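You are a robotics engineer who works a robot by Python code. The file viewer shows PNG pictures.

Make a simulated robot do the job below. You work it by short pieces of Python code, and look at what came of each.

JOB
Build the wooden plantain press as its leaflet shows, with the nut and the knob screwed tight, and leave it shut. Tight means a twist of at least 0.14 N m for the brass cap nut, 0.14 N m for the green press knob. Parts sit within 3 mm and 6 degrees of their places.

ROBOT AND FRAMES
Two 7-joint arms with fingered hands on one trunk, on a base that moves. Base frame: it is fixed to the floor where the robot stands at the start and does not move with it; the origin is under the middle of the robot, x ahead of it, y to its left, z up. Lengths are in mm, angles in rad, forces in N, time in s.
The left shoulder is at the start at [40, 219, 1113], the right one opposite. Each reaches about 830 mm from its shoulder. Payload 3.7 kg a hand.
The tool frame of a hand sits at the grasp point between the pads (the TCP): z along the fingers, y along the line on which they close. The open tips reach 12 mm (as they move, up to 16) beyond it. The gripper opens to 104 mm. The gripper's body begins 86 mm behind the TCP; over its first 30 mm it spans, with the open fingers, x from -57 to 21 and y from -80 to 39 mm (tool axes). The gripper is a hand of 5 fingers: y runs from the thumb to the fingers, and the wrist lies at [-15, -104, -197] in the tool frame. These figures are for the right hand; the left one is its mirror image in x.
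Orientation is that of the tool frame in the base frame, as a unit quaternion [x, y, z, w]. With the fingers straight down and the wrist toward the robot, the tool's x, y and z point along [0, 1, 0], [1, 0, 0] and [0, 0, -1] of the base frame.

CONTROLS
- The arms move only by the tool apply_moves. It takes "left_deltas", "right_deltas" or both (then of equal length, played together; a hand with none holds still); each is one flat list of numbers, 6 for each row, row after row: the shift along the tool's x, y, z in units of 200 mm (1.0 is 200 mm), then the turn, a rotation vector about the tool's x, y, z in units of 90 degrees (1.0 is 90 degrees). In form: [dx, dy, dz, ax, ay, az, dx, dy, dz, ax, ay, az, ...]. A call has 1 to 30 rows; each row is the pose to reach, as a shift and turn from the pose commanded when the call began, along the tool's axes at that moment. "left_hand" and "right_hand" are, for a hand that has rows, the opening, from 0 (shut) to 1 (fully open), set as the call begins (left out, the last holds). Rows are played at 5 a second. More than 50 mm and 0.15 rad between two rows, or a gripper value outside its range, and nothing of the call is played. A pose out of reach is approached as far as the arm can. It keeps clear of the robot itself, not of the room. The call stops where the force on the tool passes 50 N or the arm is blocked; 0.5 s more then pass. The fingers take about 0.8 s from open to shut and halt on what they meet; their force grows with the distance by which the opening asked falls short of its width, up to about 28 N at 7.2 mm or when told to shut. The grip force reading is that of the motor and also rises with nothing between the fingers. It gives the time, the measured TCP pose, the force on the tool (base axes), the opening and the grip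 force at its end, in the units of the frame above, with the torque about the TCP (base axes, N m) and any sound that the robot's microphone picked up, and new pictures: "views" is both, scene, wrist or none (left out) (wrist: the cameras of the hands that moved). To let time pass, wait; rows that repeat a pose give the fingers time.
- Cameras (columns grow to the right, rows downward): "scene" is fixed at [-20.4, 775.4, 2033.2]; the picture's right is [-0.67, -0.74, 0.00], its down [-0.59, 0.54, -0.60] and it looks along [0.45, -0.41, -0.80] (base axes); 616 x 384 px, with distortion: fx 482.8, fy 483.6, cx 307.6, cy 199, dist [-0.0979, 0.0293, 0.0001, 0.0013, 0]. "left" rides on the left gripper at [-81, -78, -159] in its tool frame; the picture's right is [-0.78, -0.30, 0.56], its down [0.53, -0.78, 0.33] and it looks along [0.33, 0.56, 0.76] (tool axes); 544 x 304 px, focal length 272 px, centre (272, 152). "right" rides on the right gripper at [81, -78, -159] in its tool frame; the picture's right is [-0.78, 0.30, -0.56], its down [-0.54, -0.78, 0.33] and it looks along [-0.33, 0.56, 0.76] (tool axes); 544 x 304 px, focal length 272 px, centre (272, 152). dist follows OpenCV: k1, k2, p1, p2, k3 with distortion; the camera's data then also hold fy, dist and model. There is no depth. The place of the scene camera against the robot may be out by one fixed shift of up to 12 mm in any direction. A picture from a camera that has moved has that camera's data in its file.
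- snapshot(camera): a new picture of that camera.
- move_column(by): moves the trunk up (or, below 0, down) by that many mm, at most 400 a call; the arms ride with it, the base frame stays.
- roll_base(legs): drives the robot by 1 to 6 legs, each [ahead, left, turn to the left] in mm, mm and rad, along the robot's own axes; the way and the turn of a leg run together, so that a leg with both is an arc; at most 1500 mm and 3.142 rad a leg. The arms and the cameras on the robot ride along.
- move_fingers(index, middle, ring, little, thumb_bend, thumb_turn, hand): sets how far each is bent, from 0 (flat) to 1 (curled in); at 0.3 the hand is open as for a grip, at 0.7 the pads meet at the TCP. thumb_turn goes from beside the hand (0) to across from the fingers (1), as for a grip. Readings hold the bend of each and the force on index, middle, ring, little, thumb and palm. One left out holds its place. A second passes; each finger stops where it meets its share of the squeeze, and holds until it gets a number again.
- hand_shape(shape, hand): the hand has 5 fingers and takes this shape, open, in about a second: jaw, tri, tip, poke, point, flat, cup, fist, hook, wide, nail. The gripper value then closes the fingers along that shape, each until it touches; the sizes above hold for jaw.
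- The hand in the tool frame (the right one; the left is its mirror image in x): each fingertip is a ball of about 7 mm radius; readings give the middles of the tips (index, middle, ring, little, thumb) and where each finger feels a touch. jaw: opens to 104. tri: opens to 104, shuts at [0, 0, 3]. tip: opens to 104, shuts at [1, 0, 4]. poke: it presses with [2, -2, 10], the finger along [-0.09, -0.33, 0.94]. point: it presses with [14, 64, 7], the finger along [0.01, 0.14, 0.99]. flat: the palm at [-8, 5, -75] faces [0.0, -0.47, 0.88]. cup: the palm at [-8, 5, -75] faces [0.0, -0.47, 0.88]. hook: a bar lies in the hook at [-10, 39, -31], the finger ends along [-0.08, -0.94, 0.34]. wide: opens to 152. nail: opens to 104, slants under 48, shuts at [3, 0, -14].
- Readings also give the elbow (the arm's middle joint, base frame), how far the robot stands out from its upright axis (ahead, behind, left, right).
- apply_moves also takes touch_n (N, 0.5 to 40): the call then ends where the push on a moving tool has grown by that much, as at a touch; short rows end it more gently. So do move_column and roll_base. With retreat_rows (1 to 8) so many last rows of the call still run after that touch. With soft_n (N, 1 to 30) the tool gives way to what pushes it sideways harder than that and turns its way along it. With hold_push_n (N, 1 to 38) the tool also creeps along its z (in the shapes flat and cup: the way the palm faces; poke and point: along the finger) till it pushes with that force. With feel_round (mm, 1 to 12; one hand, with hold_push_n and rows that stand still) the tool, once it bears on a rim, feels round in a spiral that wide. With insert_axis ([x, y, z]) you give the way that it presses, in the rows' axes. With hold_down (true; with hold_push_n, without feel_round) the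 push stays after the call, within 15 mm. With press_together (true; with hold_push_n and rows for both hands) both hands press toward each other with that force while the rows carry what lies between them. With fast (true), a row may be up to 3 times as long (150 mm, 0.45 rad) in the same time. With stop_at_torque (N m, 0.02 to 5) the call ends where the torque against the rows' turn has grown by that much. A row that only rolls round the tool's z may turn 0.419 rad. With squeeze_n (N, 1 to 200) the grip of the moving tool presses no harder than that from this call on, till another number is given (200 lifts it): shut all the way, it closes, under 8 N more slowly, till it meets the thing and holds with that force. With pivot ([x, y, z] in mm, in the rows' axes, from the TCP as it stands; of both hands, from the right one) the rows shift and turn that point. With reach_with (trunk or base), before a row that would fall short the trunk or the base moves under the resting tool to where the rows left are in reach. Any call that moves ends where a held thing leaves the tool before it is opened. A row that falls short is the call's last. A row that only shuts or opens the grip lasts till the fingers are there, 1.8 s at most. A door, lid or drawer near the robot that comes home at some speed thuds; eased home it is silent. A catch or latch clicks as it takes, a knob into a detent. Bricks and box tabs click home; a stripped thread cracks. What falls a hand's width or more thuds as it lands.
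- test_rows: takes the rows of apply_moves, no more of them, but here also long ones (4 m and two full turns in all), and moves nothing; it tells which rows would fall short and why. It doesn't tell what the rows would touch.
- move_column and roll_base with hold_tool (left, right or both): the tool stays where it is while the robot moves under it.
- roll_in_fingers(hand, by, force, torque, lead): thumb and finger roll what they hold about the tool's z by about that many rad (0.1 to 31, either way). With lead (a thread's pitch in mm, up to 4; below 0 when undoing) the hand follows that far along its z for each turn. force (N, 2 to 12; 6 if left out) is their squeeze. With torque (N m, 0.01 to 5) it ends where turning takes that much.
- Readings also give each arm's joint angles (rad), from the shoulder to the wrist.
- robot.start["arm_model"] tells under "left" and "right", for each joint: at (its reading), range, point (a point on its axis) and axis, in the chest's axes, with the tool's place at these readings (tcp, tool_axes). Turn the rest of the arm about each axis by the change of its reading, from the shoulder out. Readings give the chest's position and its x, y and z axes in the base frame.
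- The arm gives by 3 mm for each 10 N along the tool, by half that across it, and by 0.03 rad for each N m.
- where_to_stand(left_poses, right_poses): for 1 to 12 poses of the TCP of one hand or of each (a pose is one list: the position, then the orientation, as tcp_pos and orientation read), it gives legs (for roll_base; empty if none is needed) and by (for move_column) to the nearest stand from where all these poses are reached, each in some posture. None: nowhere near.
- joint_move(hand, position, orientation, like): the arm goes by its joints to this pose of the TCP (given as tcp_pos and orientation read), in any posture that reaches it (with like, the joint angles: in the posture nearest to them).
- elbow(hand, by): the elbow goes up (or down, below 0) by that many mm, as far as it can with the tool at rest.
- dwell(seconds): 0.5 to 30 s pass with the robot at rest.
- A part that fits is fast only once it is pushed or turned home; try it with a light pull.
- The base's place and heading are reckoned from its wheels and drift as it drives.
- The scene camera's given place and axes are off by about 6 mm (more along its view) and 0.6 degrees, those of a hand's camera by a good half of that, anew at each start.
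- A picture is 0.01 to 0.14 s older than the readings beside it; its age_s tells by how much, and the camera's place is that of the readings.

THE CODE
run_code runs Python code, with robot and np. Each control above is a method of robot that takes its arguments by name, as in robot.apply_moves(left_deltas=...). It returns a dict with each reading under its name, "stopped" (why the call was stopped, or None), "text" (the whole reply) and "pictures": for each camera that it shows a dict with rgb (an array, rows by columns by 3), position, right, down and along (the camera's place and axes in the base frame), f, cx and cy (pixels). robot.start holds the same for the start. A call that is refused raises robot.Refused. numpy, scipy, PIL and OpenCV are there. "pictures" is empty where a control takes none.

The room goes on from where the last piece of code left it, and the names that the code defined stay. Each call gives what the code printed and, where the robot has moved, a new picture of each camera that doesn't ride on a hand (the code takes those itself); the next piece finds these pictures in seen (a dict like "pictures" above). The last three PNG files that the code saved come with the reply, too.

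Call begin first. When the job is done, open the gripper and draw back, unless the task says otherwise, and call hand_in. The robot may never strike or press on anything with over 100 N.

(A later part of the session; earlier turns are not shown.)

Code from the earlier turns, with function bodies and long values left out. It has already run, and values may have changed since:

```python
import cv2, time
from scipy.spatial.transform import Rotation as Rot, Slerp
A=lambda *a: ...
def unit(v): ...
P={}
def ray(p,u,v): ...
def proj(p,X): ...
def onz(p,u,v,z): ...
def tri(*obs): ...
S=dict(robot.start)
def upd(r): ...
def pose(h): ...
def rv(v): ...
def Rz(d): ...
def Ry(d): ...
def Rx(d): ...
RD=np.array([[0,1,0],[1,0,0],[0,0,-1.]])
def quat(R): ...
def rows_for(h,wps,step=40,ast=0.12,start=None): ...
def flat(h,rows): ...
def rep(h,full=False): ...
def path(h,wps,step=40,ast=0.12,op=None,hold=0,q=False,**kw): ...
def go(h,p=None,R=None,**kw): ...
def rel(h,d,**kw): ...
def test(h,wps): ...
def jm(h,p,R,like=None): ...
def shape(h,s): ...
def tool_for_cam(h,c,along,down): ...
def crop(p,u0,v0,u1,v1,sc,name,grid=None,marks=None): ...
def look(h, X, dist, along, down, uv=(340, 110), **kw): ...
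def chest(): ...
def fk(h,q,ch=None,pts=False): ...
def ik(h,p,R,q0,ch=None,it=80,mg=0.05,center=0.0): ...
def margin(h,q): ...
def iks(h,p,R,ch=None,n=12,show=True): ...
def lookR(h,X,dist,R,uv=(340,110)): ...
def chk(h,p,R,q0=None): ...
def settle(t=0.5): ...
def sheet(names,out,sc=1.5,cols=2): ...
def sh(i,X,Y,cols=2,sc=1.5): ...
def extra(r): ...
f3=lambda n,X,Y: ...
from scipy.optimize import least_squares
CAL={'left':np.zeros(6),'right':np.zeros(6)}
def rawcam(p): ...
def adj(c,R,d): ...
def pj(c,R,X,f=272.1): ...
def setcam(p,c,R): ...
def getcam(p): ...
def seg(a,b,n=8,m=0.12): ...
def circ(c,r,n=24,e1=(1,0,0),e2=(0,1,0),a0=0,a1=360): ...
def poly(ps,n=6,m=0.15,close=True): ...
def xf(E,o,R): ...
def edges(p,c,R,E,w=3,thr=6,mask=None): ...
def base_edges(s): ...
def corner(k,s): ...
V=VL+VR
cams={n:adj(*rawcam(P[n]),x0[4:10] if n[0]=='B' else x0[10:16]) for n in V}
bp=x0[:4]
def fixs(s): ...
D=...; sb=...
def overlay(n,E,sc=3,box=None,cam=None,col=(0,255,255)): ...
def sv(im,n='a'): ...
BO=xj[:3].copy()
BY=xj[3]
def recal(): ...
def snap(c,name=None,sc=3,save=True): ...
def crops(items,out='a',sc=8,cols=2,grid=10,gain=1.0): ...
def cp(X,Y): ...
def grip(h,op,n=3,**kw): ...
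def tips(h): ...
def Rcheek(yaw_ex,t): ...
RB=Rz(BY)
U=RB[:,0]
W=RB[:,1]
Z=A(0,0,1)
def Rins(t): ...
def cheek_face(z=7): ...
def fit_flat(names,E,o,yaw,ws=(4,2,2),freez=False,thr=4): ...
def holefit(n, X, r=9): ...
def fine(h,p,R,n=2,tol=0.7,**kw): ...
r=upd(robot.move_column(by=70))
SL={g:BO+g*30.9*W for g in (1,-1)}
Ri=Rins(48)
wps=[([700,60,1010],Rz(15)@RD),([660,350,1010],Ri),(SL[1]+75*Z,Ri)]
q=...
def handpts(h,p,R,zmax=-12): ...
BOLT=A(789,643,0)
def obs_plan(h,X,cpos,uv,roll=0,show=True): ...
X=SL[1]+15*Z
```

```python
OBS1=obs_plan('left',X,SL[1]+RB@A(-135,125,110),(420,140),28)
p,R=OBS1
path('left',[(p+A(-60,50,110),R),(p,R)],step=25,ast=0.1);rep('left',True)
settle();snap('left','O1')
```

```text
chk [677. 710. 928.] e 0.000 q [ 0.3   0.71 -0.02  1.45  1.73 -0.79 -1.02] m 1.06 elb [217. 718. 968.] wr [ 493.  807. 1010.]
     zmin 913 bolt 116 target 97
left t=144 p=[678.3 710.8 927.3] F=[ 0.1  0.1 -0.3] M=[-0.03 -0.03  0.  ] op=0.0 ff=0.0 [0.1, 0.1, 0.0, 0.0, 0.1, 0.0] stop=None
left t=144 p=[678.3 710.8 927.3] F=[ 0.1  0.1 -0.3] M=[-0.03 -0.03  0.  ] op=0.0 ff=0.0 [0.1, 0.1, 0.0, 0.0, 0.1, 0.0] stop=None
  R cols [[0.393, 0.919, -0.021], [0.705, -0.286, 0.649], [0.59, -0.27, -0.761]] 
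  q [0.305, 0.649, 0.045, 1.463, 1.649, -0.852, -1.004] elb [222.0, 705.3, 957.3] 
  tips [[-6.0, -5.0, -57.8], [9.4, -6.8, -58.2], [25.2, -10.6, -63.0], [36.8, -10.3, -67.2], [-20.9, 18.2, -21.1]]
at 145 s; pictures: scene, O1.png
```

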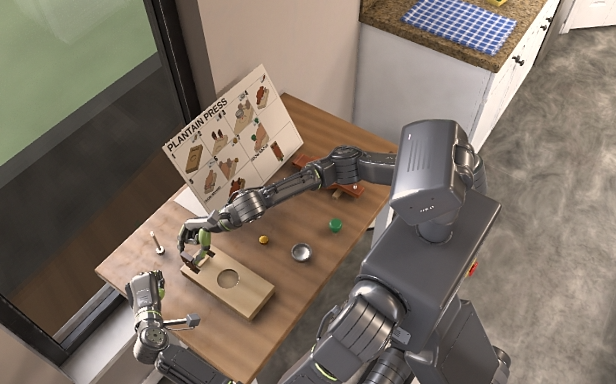

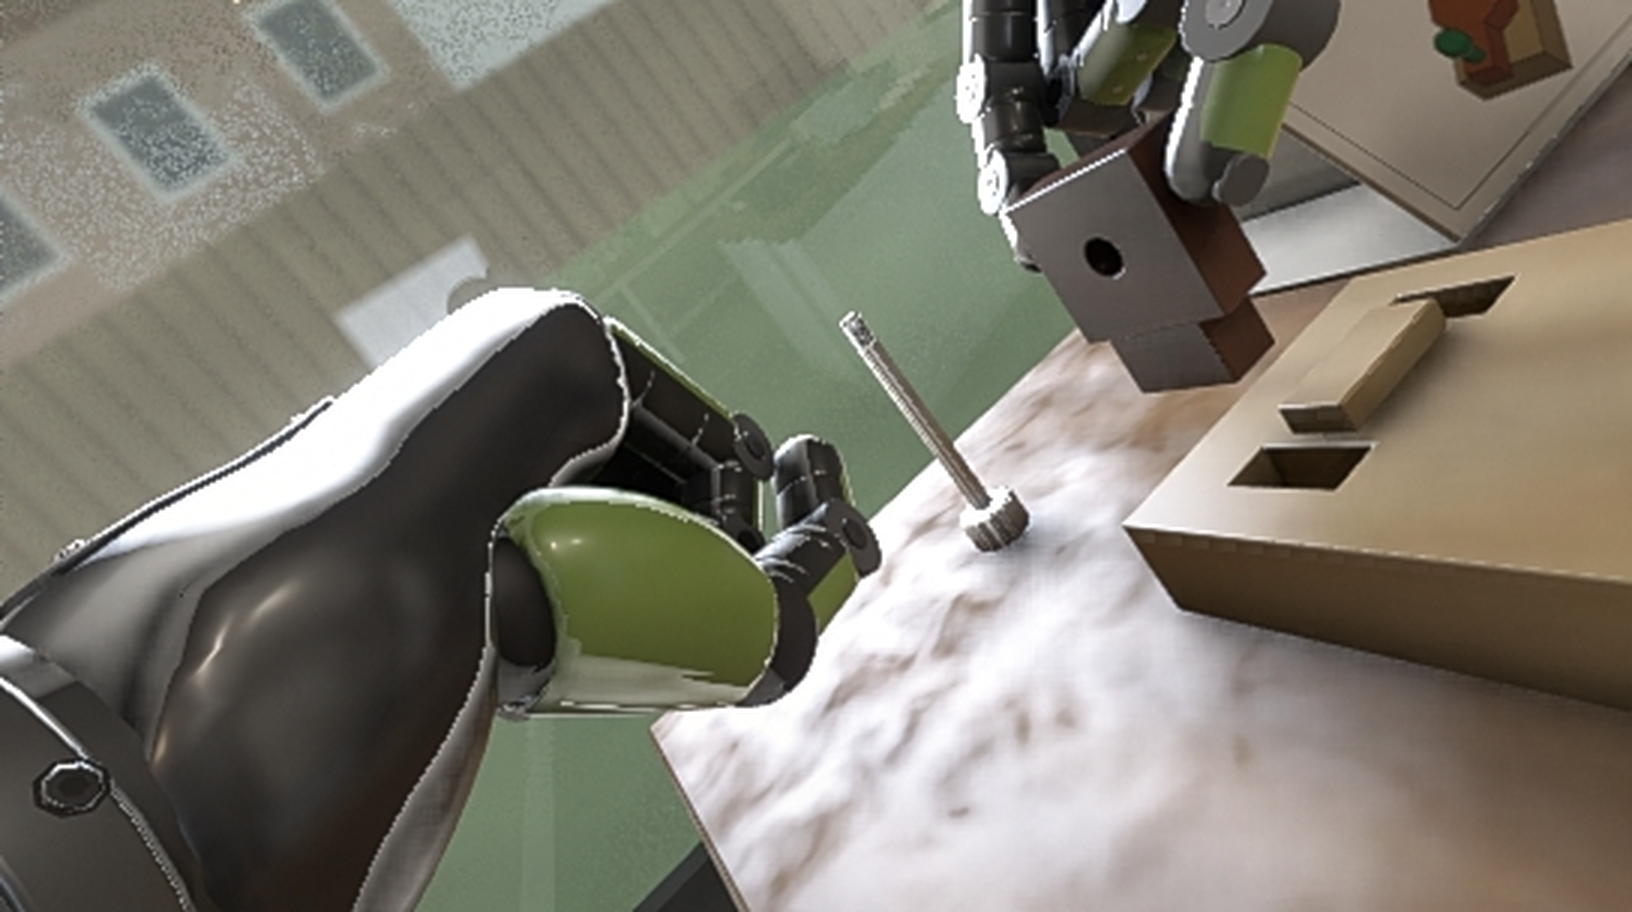

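```python
for n in V:
    setcam(P[n],*adj(*cams[n],D[n]))
    # re-express in the final base pose
    c,Rc=getcam(n);dR=Rz(BY-bp[3]);setcam(P[n],BO+dR@(c-bp[:3]),dR@Rc)
def inb(X): return (A(X)-BO)@RB
def frb(*X): return BO+RB@A(*X)
def base_E():
    xf_,xn,Wd,sx,yi,yo,cx,r=sb
    E=[poly([(xf_,Wd,0),(xf_,-Wd,0),(xn,-Wd,0),(xn,Wd,0)],30,0.03),circ((cx,0,0),r,32)]
    for g in (1,-1): E.append(poly([(sx,g*yi,0),(sx,g*yo,0),(-sx,g*yo,0),(-sx,g*yi,0)],5,0.2))
    return np.vstack(E)
def locate(n,E=None,ws=(5,3,2),apply=True,mask=None,pw=0.25):
    p=P[n];cam=adj(*rawcam(p),CAL[p['hand']]);E=xf(base_E() if E is None else E,BO,RB);d=np.zeros(6)
    E=E[(E[:,:3]-cam[0])@cam[1][:,2]>30]
    for w in ws:
        q,nn,ok=edges(p,*adj(*cam,d),E,w,mask=mask)
        f=lambda d:np.r_[((pj(*adj(*cam,d),E[:,:3])-q)*nn).sum(1)[ok],d*pw]
        r=least_squares(f,d,loss='cauchy',f_scale=0.2*w);d=r.x
    c2=adj(*cam,d)
    # where the base origin appears in the raw (robot) frame
    Xr=cam[0]+cam[1]@c2[1].T@(BO-c2[0])
    print('locate',n,d,'med %.2f inl %d/%d'%(np.median(np.abs(r.fun)),(np.abs(r.fun[:-6])<0.5).sum(),ok.sum()),'origin shift',(Xr-BO)@RB)
    if apply: setcam(p,*c2)
    return (Xr-BO)@RB
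locate('O1')
for k,o in dict(si1=(1265,447),si2=(1371,446),so1=(1228,486),so2=(1335,490),rs1=(1393,300),rs2=(1513,277)).items(): print(k,inb(onz(*f3('O1',*o),BO[2])))
crops([('B2',365,62,50,30),('B4',335,135,50,30),('B6',355,168,50,30),('O1',455,125,50,30)])
```

```text
locate O1 [ 0.08 -0.92  1.74 -0.67  0.31 -1.16] med 0.08 inl 72/83 origin shift [-1.46  1.24 -0.28]
si1 [12.92 23.86  0.  ]
si2 [-13.14  24.     0.  ]
so1 [13.43 38.46  0.  ]
so2 [-13.4   38.36   0.  ]
rs1 [ 14.3  -37.31   0.  ]
rs2 [-12.9 -38.1   0. ]
at 145 s; pictures: a.png
```

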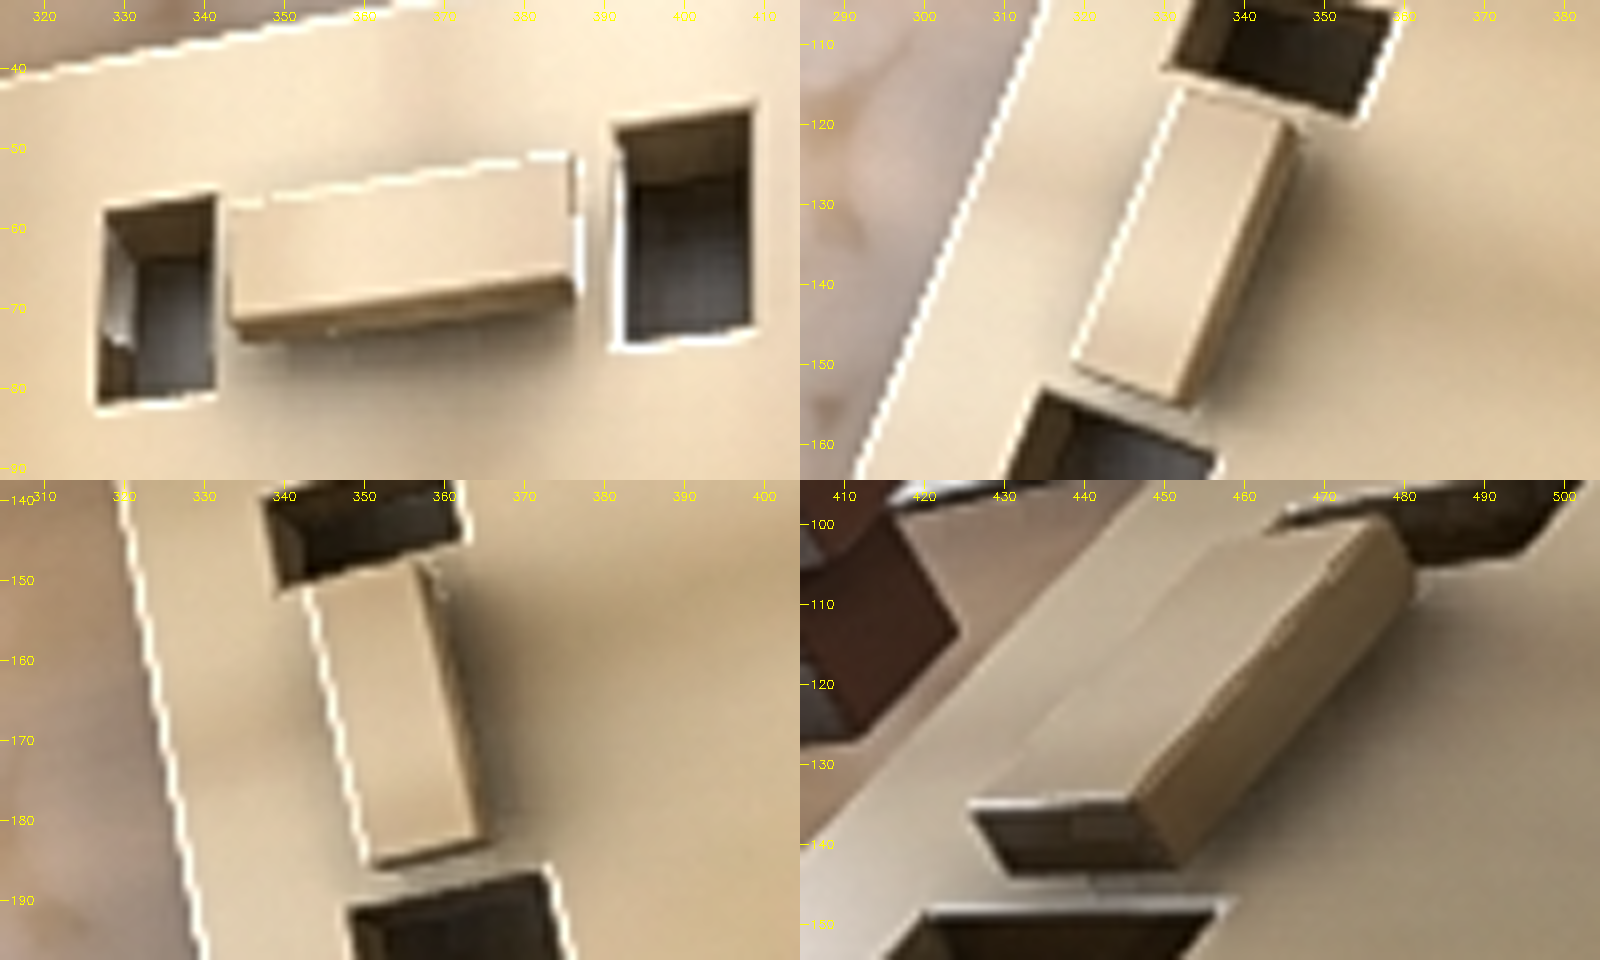

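```python
sb[4]=23.9
X,e=tri(cp(232,318),cp(1174,403),cp(480,838),cp(1130,801));print('block top near-left',inb(X),e)
X,e=tri(cp(571,274),cp(1286,122),cp(414,563),cp(1372,519));print('block top near-right',inb(X),e)
X,e=tri(cp(229,207),cp(1075,364),cp(371,860),cp(971,803));print('block top far-left',inb(X),e)
# base thickness
def onplane(n,u,v,p0,nr):
    o,d=ray(n,u,v);return o+d*((A(p0)-o)@nr)/(d@nr)
print('bottom',inb(onplane(*f3('O1',1181,609),frb(0,sb[2],0),W)))
def box_E(lo,hi,campos=None,n=6,skip=()):
    out=[];b=[A(lo),A(hi)]
    for ax in range(3):
        a1,a2=(ax+1)%3,(ax+2)%3
        for i in (0,1):
            for j in (0,1):
                if (a1,i) in skip or (a2,j) in skip: continue
                vis=lambda a,k:(campos[a]>b[1][a]) if k else (campos[a]<b[0][a])
                if campos is not None and not(vis(a1,i) or vis(a2,j)): continue
                p=np.zeros(3);p[a1]=b[i][a1];p[a2]=b[j][a2];q=p.copy();p[ax]=b[0][ax];q[ax]=b[1][ax]
                out.append(seg(p,q,n,0.15))
    return np.vstack(out)
CK=A(18,19,7,12.7,6.5,33,4.2)
def cheek_E(cl,s=None):
    h,w,t,tw,tt,tl,r=CK if s is None else s
    return np.vstack([box_E((-h,-w,-t),(h,w,t),cl,8),box_E((-tl,-tw,-tt),(-h-2,tw,tt),cl,5,skip=((0,1),)),circ((0,0,t*np.sign(cl[2])),r,16)])
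def fit6(names,Ef,o,R,ws=(6,4,3,2,2),s0=None,pw=0.05,thr=5,masks=None,prior=None):
    x=np.zeros(6) if s0 is None else np.r_[np.zeros(6),s0]
    def T(x): return o+x[:3],cv2.Rodrigues(A(x[3:6])/30)[0]@R
    cls=[(getcam(n)[0]-o)@R for n in names]
    def EE(x,cl): return xf(Ef(cl) if s0 is None else Ef(cl,x[6:]),*T(x))
    for w in ws:
        Ms=[edges(P[n],*getcam(n),EE(x,cl),w,thr,mask=None if masks is None else masks.get(n)) for n,cl in zip(names,cls)]
        def res(y):
            pr=y[:6]*(pw if prior is None else prior)
            return np.concatenate([((pj(*getcam(n),EE(y,cl)[:,:3])-q)*nn).sum(1)[ok] for n,cl,(q,nn,ok) in zip(names,cls,Ms)]+[pr]+([] if s0 is None else [(y[6:]-s0)*0.3]))
        r=least_squares(res,x,loss='cauchy',f_scale=0.2*w);x=r.x
    print('fit6',x,'med %.2f inl %d/%d'%(np.median(np.abs(r.fun)),(np.abs(r.fun)<0.5).sum(),len(r.fun)))
    return T(x)+(x[6:],[EE(x,cl) for cl in cls])
Rup=np.stack([Z,-U,-W],1)
def ang(R,R0): return np.degrees(Rot.from_matrix(R@R0.T).as_rotvec())@RB
def pnp(obs,o,R):
    def f(x): 
        RR=rv(x[3:]/30)@R
        return np.concatenate([pj(*getcam(n),o+x[:3]+RR@A(X))[0]-A(u,v) for (n,u,v),X in obs]+[x*0.01])
    r=least_squares(f,np.zeros(6));print('pnp rms %.2f'%np.sqrt(np.mean(r.fun**2)));return o+r.x[:3],rv(r.x[3:]/30)@R
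o,R=pnp([(f3('O1',1004,210),(18,-19,-7)),(f3('O1',1126,149),(18,19,-7)),(f3('O1',1223,315),(-18,19,-7)),(f3('O1',1089,343),(-18,-19,-7)),(f3('O1',1266,273),(-18,19,7)),(f3('O1',1103,257),(0,0,-7)),(f3('C14',776,526),(18,-19,-7)),(f3('C14',829,531),(18,-19,7)),(f3('C14',727,671),(18,19,-7)),(f3('C14',818,633),(0,0,7))],pose('right')[0],Rup)
o,R,s,Es=fit6(['O1'],cheek_E,o,R,ws=(3,2,2),s0=CK.copy(),prior=A(1,1,1,.1,.1,.1))
print(inb(o),ang(R,Rup),s)
crops([('O1',380,85,56,56,Es[0]),('C14',262,205,56,56,xf(cheek_E((getcam('C14')[0]-o)@R),o,R))],sc=7,gain=1.4)
```

```text
block top near-left [-7.78 19.81  8.15] [0.44 0.29 0.29 0.35]
block top near-right [ -7.6  -19.42   8.24] [0.43 0.32 0.17 0.6 ]
block top far-left [ 6.4  19.91  9.26] [0.2  0.26 0.23 0.28]
bottom [ 33.76  55.19 -29.2 ]
pnp rms 0.93
fit6 [ 0.18  0.31  0.33 -0.56  0.13 -0.95 17.93 19.4   6.71 12.87  6.76 33.27  4.54] med 0.13 inl 89/114
[-0.2  38.51 66.67] [-0.04 -0.25 -0.89] [17.93 19.4   6.71 12.87  6.76 33.27  4.54]
at 145 s; pictures: a.png
```

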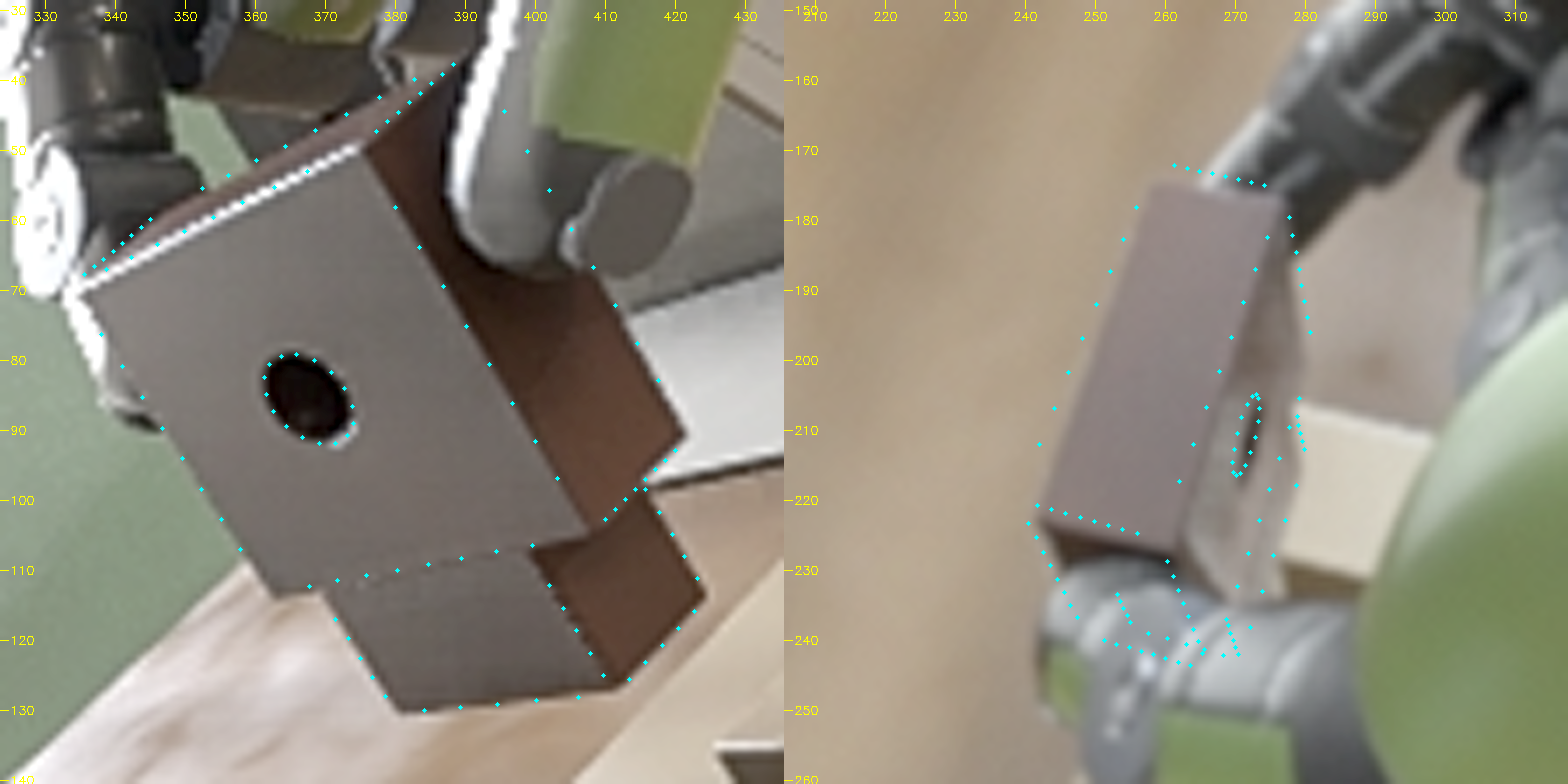

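```python
CK=A(17.9,19.2,6.75,12.8,6.75,33.0,4.4)
def nudge(h,o,R,ot,Rt,frac=1.0,**kw):
    # move the hand so that a held part at (o,R) goes to (ot,Rt)
    p,Rh=pose(h);dR=Rt@R.T
    return go(h,A(ot)+dR@(p-A(o)),dR@Rh,**kw)
def inhand(h,o,R):
    p,Rh=pose(h);return Rh.T@(o-p),Rh.T@R
def fromhand(h,oh,Rh_):
    p,Rh=pose(h);return p+Rh@oh,Rh@Rh_
IH=inhand('right',o,R)
nudge('right',o,R,frb(0,31.15,33+5),Rup,step=6);settle()
def see_cheek(tag):
    snap('left','O'+tag,save=False);snap('right','Q'+tag,save=False)
    locate('O'+tag);locate('Q'+tag,apply=False)
    o,R=fromhand('right',*IH)
    o,R,_,Es=fit6(['O'+tag],cheek_E,o,R,ws=(5,3,2,2),prior=A(.2,.2,.2,.1,.1,.1))
    print('cheek',inb(o),'tip',inb(o-33*R[:,0]),'ang',ang(R,Rup),'inhand',inhand('right',o,R)[0])
    u,v=pj(*getcam('O'+tag),o-15*Z)[0]
    Eb=xf(base_E(),BO,RB)
    crops([('O'+tag,u,v,56,56,np.vstack([Es[0],Eb])),('Q'+tag,272,215,56,56,np.vstack([Eb,xf(cheek_E((getcam('Q'+tag)[0]-o)@R),o,R)]))],sc=7,gain=1.4)
    return o,R
o,R=see_cheek('2')
```

```text
right t=146 p=[657.9 600.5 935.8] F=[ 0.6 -0.1  0.3] M=[ 0.01 -0.01  0.02] op=34.3 ff=6.3 [5.2, 0.1, 0.0, 0.1, 5.2, 0.0] stop=None
locate O2 [ 0.24 -1.1   1.32 -1.   -0.23 -1.15] med 0.08 inl 55/62 origin shift [-1.37  1.03 -0.4 ]
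locate Q2 [ 0.71 -1.93  0.66  1.32  0.22 -0.55] med 0.22 inl 29/46 origin shift [-3.12  0.15 -0.89]
fit6 [ 1.03 -0.08  0.51 -0.15  0.35  0.48] med 0.21 inl 87/107
cheek [ 0.17 29.12 37.72] tip [-0.29 29.18  4.72] ang [0.11 0.79 0.95] inhand [-2.63 -0.3   9.97]
at 147 s; pictures: scene, a.png
```

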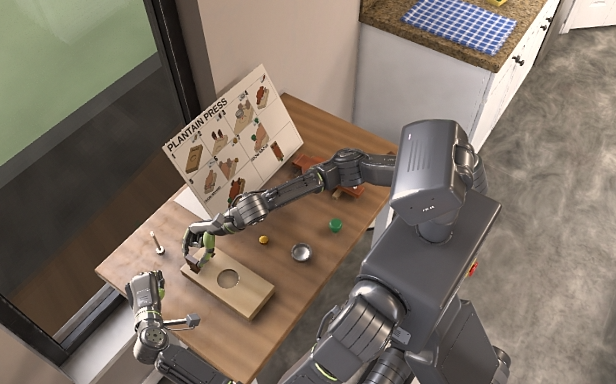

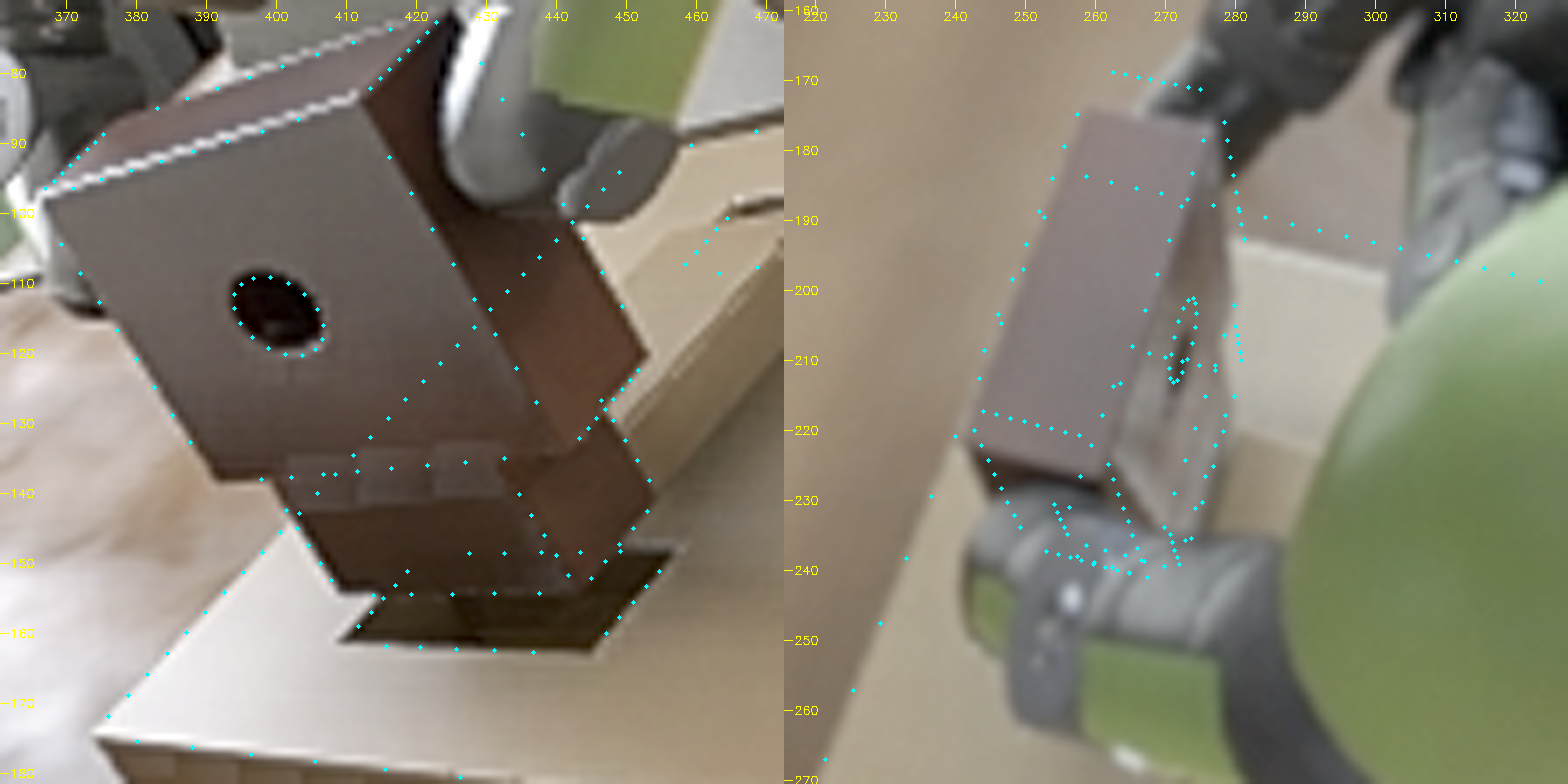

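```python
from matplotlib.path import Path as MP
```

```text
Traceback (most recent call last):
  File "code43", line 2, in <module>
    from matplotlib.path import Path as MP
ModuleNotFoundError: No module named 'matplotlib'
at 147 s; pictures: none, as the robot has not moved
```

```python
def polymask(pts,inside=False):
    c=A(pts).astype(np.float32).reshape(-1,1,2)
    return lambda uv: np.array([(cv2.pointPolygonTest(c,(float(u),float(v)),False)>=0)==inside for u,v in uv])
HANDR=[(238,232),(262,226),(286,232),(300,195),(300,180),(280,186),(262,172),(300,120),(350,95),(400,105),(560,220),(560,320),(350,320),(300,295),(238,262)]
mR=polymask(HANDR)
def see_cheek(tag,new=True):
    if new: snap('left','O'+tag,save=False);snap('right','Q'+tag,save=False)
    o,R=fromhand('right',*IH)
    sL=locate('O'+tag)
    cam=adj(*rawcam(P['Q'+tag]),CAL['right'])
    hull=cv2.convexHull(pj(*cam,xf(cheek_E(A(100,100,100)),o,R)[:,:3]).astype(np.float32))[:,0];m2=polymask(hull)
    sR=locate('Q'+tag,mask=lambda uv:mR(uv)&m2(uv),ws=(6,4,3,2))
    o=o-RB@sR
    o,R,_,Es=fit6(['O'+tag,'Q'+tag],cheek_E,o,R,ws=(5,3,2,2),prior=A(.1,.1,.1,.1,.1,.1),masks={'Q'+tag:mR},thr=4)
    print('cheek',inb(o),'tip',inb(o-33*R[:,0]),'ang',ang(R,Rup),'inhand',inhand('right',o+RB@sR,R)[0])
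    u,v=pj(*getcam('O'+tag),o-15*Z)[0]
    Eb=xf(base_E(),BO,RB)
    crops([('O'+tag,u,v,56,56,np.vstack([Es[0],Eb])),('Q'+tag,272,215,56,56,np.vstack([Eb,Es[1]]))],sc=7,gain=1.4)
    return o,R,sR
o,R,sR=see_cheek('2',False)
```

```text
locate O2 [ 0.24 -1.1   1.32 -1.   -0.23 -1.15] med 0.08 inl 55/62 origin shift [-1.37  1.03 -0.4 ]
locate Q2 [ 0.71 -2.56  0.13  0.64  0.65 -0.03] med 0.04 inl 13/14 origin shift [-2.87  0.51 -1.5 ]
fit6 [-1.55 -0.51 -1.24  0.19  0.56  0.63] med 0.29 inl 115/166
cheek [ 0.43 28.75 37.47] tip [-0.18 29.22  4.47] ang [0.83 1.04 1.23] inhand [-3.68 -2.89 11.4 ]
at 147 s; pictures: a.png
```

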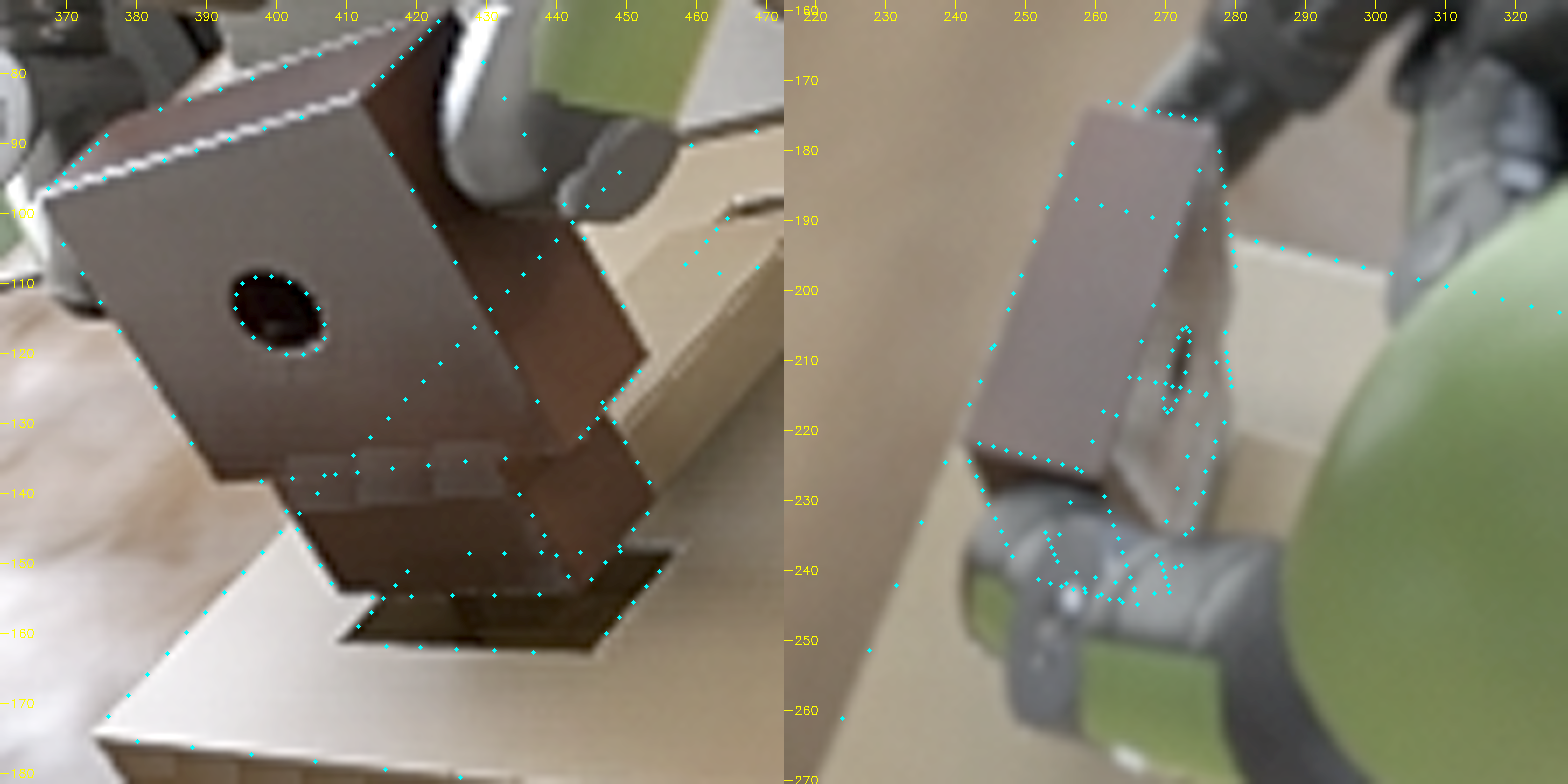

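```python
IH=inhand('right',o+RB@sR,R)
nudge('right',o+RB@sR,R,frb(0,31.15,33+2)+RB@sR,Rup,step=2,hold=1);settle()
o,R,sR=see_cheek('3')
```

```text
right t=148 p=[657.6 601.  934.2] F=[-0.4  0.7 -0.7] M=[ 0.02  0.01 -0.06] op=34.3 ff=6.7 [5.2, 0.1, 0.1, 0.0, 5.2, 0.1] stop=None
locate O3 [ 0.46 -0.99  1.33 -0.81 -0.54 -1.15] med 0.11 inl 53/64 origin shift [-1.49  1.1  -0.37]
locate Q3 [-0.19 -0.49  0.04  0.51 -0.51 -0.62] med 0.10 inl 17/17 origin shift [-0.71 -0.61 -0.44]
fit6 [ 0.38  1.01  1.11  0.04 -0.04 -0.12] med 0.34 inl 107/158
cheek [-0.6  31.06 35.38] tip [-0.48 31.09  2.38] ang [ 0.06 -0.21 -0.53] inhand [-2.28 -2.3  11.18]
at 148 s; pictures: scene, a.png
```

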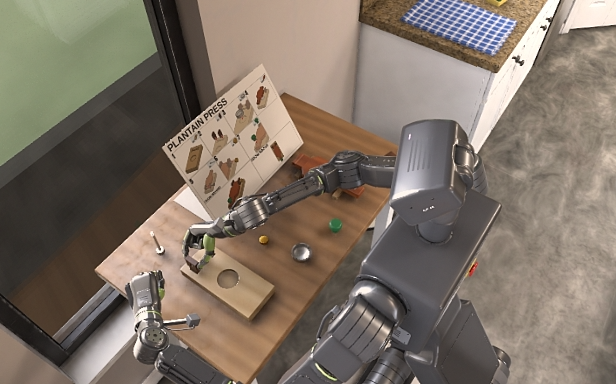

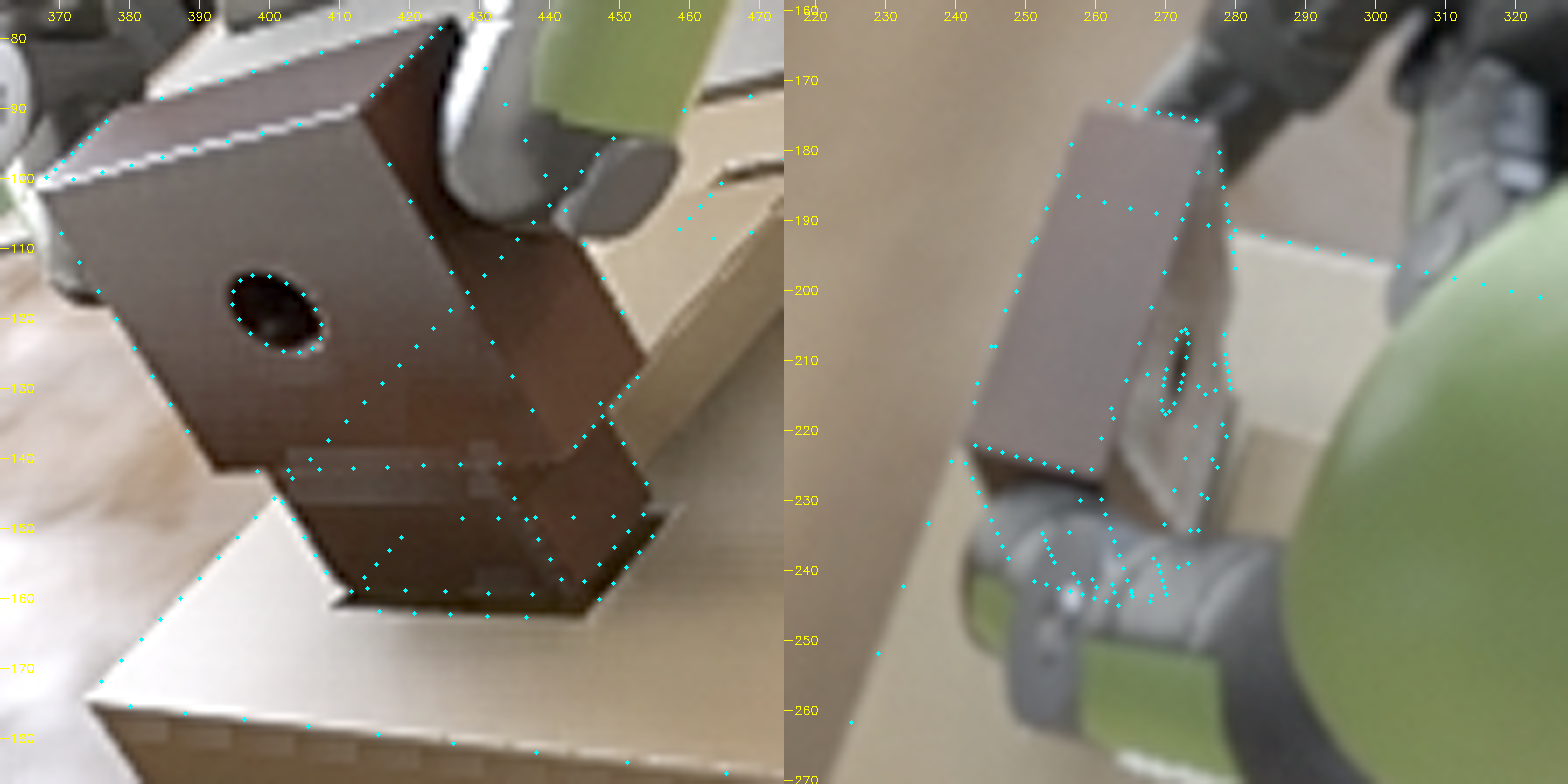

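```python
IH=inhand('right',o+RB@sR,R)
rel('right',0.4*U,q=True)
rel('right',-9*Z,step=1.0,touch_n=2.5);settle()
o,R,sR=see_cheek('4')
```

```text
right t=150 p=[657.1 600.9 925.3] F=[-0.4  0.  -0.9] M=[ 0.01 -0.01  0.02] op=34.3 ff=6.0 [5.1, 0.1, 0.1, 0.1, 5.2, 0.1] stop=None
locate O4 [-0.03 -1.1   1.6  -0.87  0.21 -0.99] med 0.10 inl 51/63 origin shift [-1.44  1.08 -0.37]
locate Q4 [-0.32 -0.44  0.02  0.14  0.05  0.41] med 0.07 inl 17/18 origin shift [-0.31 -0.45 -0.3 ]
fit6 [ 2.22  0.14 -0.74 -0.13 -0.15  0.03] med 0.36 inl 98/158
cheek [ 0.33 30.85 25.71] tip [ 0.58 30.71 -7.29] ang [-0.25 -0.43 -0.47] inhand [-3.02 -0.11 11.54]
at 151 s; pictures: scene, a.png
```

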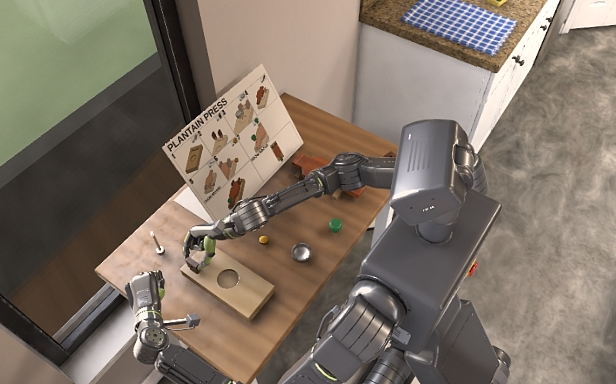

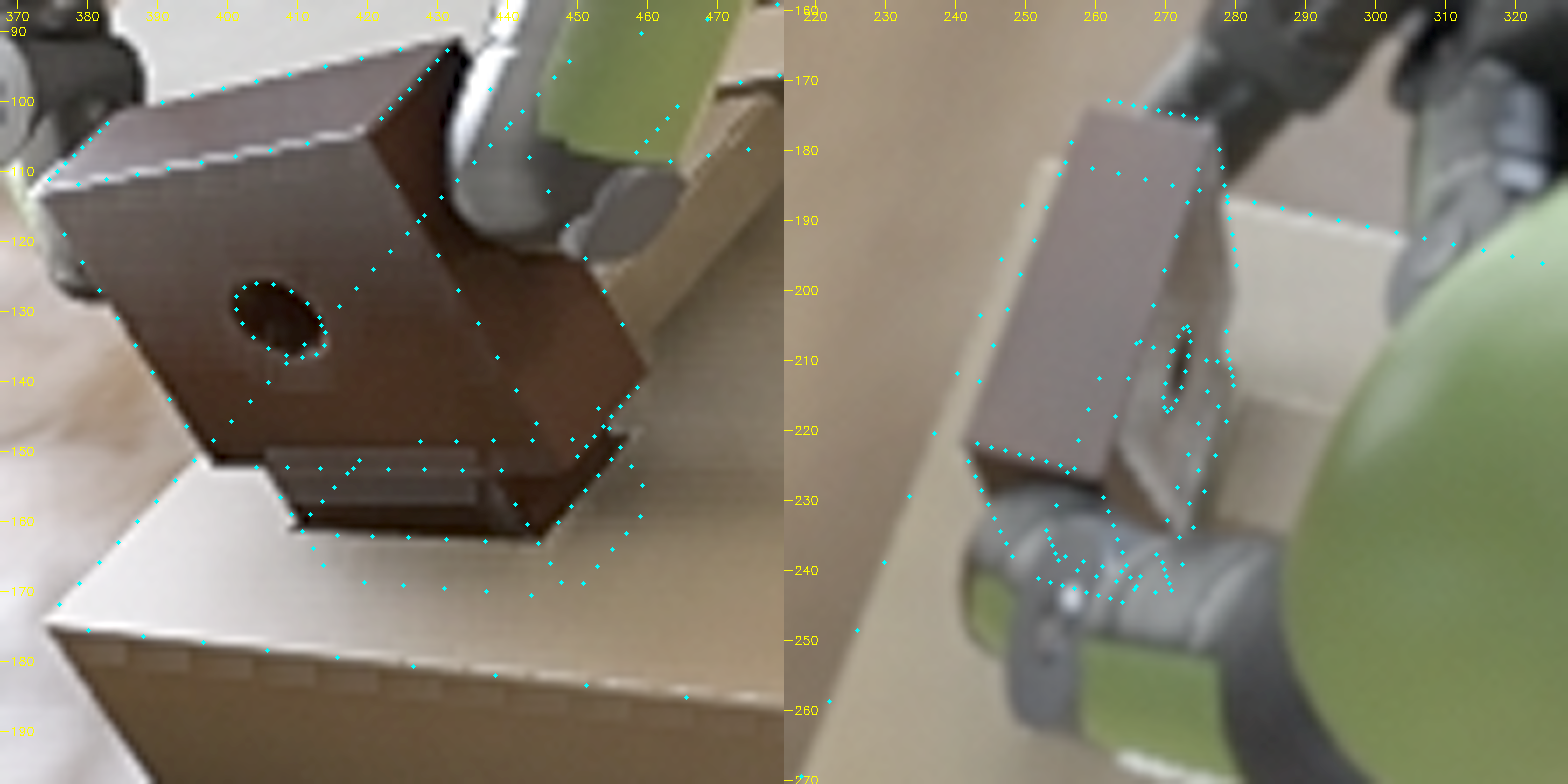

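```python
IH=inhand('right',o+RB@sR,R)
rel('right',-11*Z,step=1.0,touch_n=4);print(S['right_touch']);settle()
o,R,sR=see_cheek('5')
```

```text
>> stopped in row 11 (right hand): the force on the tool changed by as much as was asked; the commanded pose now lies on the row's line, as far along as the tool got
right t=154 p=[656.4 602.8 917. ] F=[ 0.7 -0.8  0.9] M=[ 0.03 -0.01  0.03] op=34.2 ff=11.3 [10.4, 0.0, 0.0, 0.1, 10.5, 0.0] stop=stopped in row 11 (right hand): the force on the tool changed by as much as was asked; the commanded pose now lies on the row's line, as far along as the tool got
[[0.0, 18.0, 4.1], None, None, None, [1.0, -20.1, 2.7]]
locate O5 [ 0.11 -1.15  1.06 -1.   -0.25 -1.13] med 0.07 inl 41/45 origin shift [-1.18  0.89 -0.57]
locate Q5 [-0.52 -1.85  0.03  0.44  0.04  0.89] med 0.04 inl 15/15 origin shift [-1.49 -1.02 -1.24]
fit6 [-1.17 -1.88 -0.01  0.73  0.46  0.1 ] med 0.30 inl 101/150
cheek [ 0.03 31.45 18.53] tip [  0.02  32.15 -14.46] ang [ 1.21  0.01 -0.16] inhand [-4.21 -1.65 10.48]
at 154 s; pictures: scene, a.png
```

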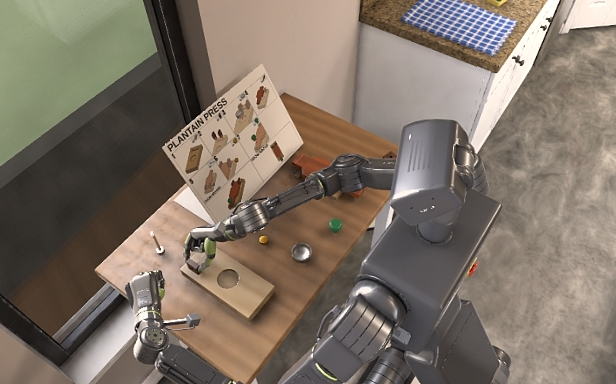

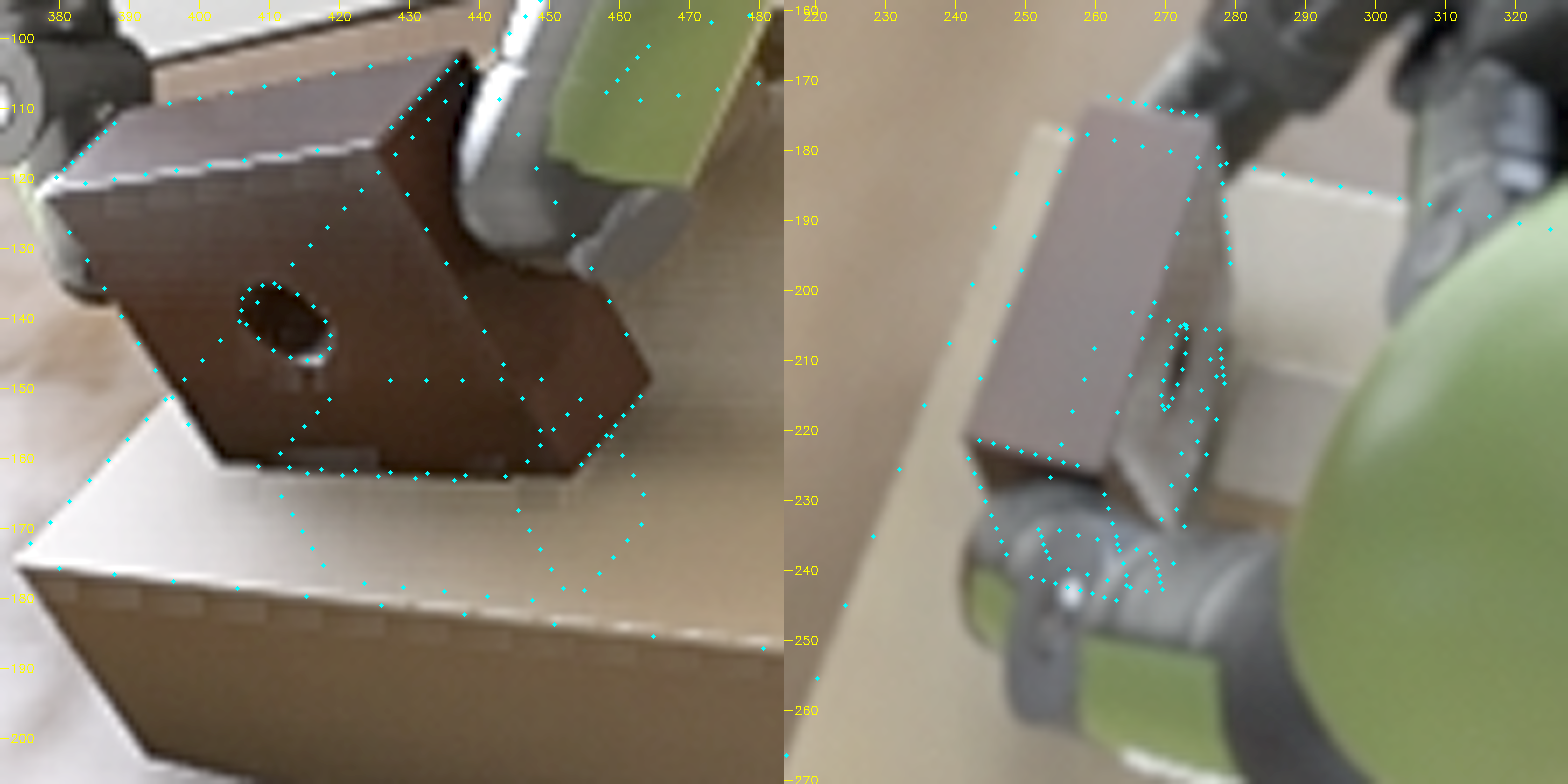

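```python
grip('right',0.55,n=4)
rel('right',40*Z-10*W,step=10)
grip('right',0.0,n=4,squeeze_n=8);print(S['right_fingertips'])
Rp=Rins(68)
def press_at(h,X,R,F=15,tipz=3.6,app=12):
    p=A(X)+7*Z-tipz*R[:,2]
    chk(h,p,R)
    go(h,p+app*Z,R,step=15,q=True);fine(h,p+app*Z,R,n=1)
    go(h,pose(h)[0]-(app+6)*Z,step=2,touch_n=2.5)
    z0=pose(h)[0][2]
    go(h,pose(h)[0]-10*Z,step=1,touch_n=F);print('touch z',z0,'pressed z',pose(h)[0][2],S[h+'_touch'] if h+'_touch' in S else '')
press_at('right',frb(-1,31.15,35.8),Rp,F=18)
rel('right',35*Z,step=12)
snap('left','O6');locate('O6')
o,R,_,Es=fit6(['O6'],cheek_E,frb(0,31.15,17.9),Rup,ws=(3,2,2),prior=A(1,1,.1,.1,.1,.1));print(inb(o),ang(R,Rup))
```

```text
right t=157 p=[658.9 593.3 957.6] F=[-0.4  0.3  0.4] M=[-0.05  0.01  0.01] op=58.7 ff=0.0 [0.0, 0.0, 0.0, 0.0, 0.0, 0.0] stop=None
[[1.6, 1.5, 3.8], [-7.4, -3.4, -52.0], [-24.6, -7.4, -61.3], [-36.0, -7.8, -66.6], [0.2, -6.7, 2.8]]
  chk [655. 605. 935.] e 0.000 q [ 1.19 -0.2  -1.3   1.15  0.55 -1.2   1.45] m 0.21 elb [ 526.  209. 1081.] wr [ 572.  497. 1113.]
right t=162 p=[655.3 605.1 948.7] F=[-0.6  0.3  0.3] M=[ 0.    0.   -0.01] op=0.0 ff=7.6 [0.1, 0.0, 0.0, 0.1, 0.1, 0.1] stop=None
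   >> stopped in row 7 (right hand): the force on the tool changed by as much as was asked; the commanded pose now lies on the row's line, as far along as the tool got
right t=164 p=[655.7 605.9 938.9] F=[-0.2  0.3  1. ] M=[-0.01 -0.02 -0.03] op=0.0 ff=8.1 [0.0, 0.0, 0.0, 0.1, 0.1, 0.0] stop=stopped in row 7 (right hand): the force on the tool changed by as much as was asked; the commanded pose now lies on the row's line, as far along as the tool got
   >> heard: snap
right t=166 p=[655.4 604.9 938.9] F=[-1.8 -3.8 15.9] M=[-0.11  0.16  0.04] op=0.0 ff=8.1 [0.1, 0.0, 0.1, 0.0, 25.3, 0.0] stop=None
touch z 938.9 pressed z 938.9 [None, None, None, None, [-3.8, -6.0, 8.3]]
right t=167 p=[657.5 605.1 962. ] F=[-0.6  0.6 -0.7] M=[0.01 0.01 0.  ] op=0.0 ff=7.9 [0.0, 0.0, 0.0, 0.0, 0.0, 0.1] stop=None
locate O6 [-18.28  -1.8   17.98  -3.47  30.82  -2.95] med 0.28 inl 47/61 origin shift [-3.45  1.97  0.24]
fit6 [-5.39  4.32  4.18 -0.51 -2.65  3.48] med 0.39 inl 34/60
[-4.32 36.54 22.08] [-2.05 -4.73  6.64]
at 167 s; pictures: scene, O6.png
```

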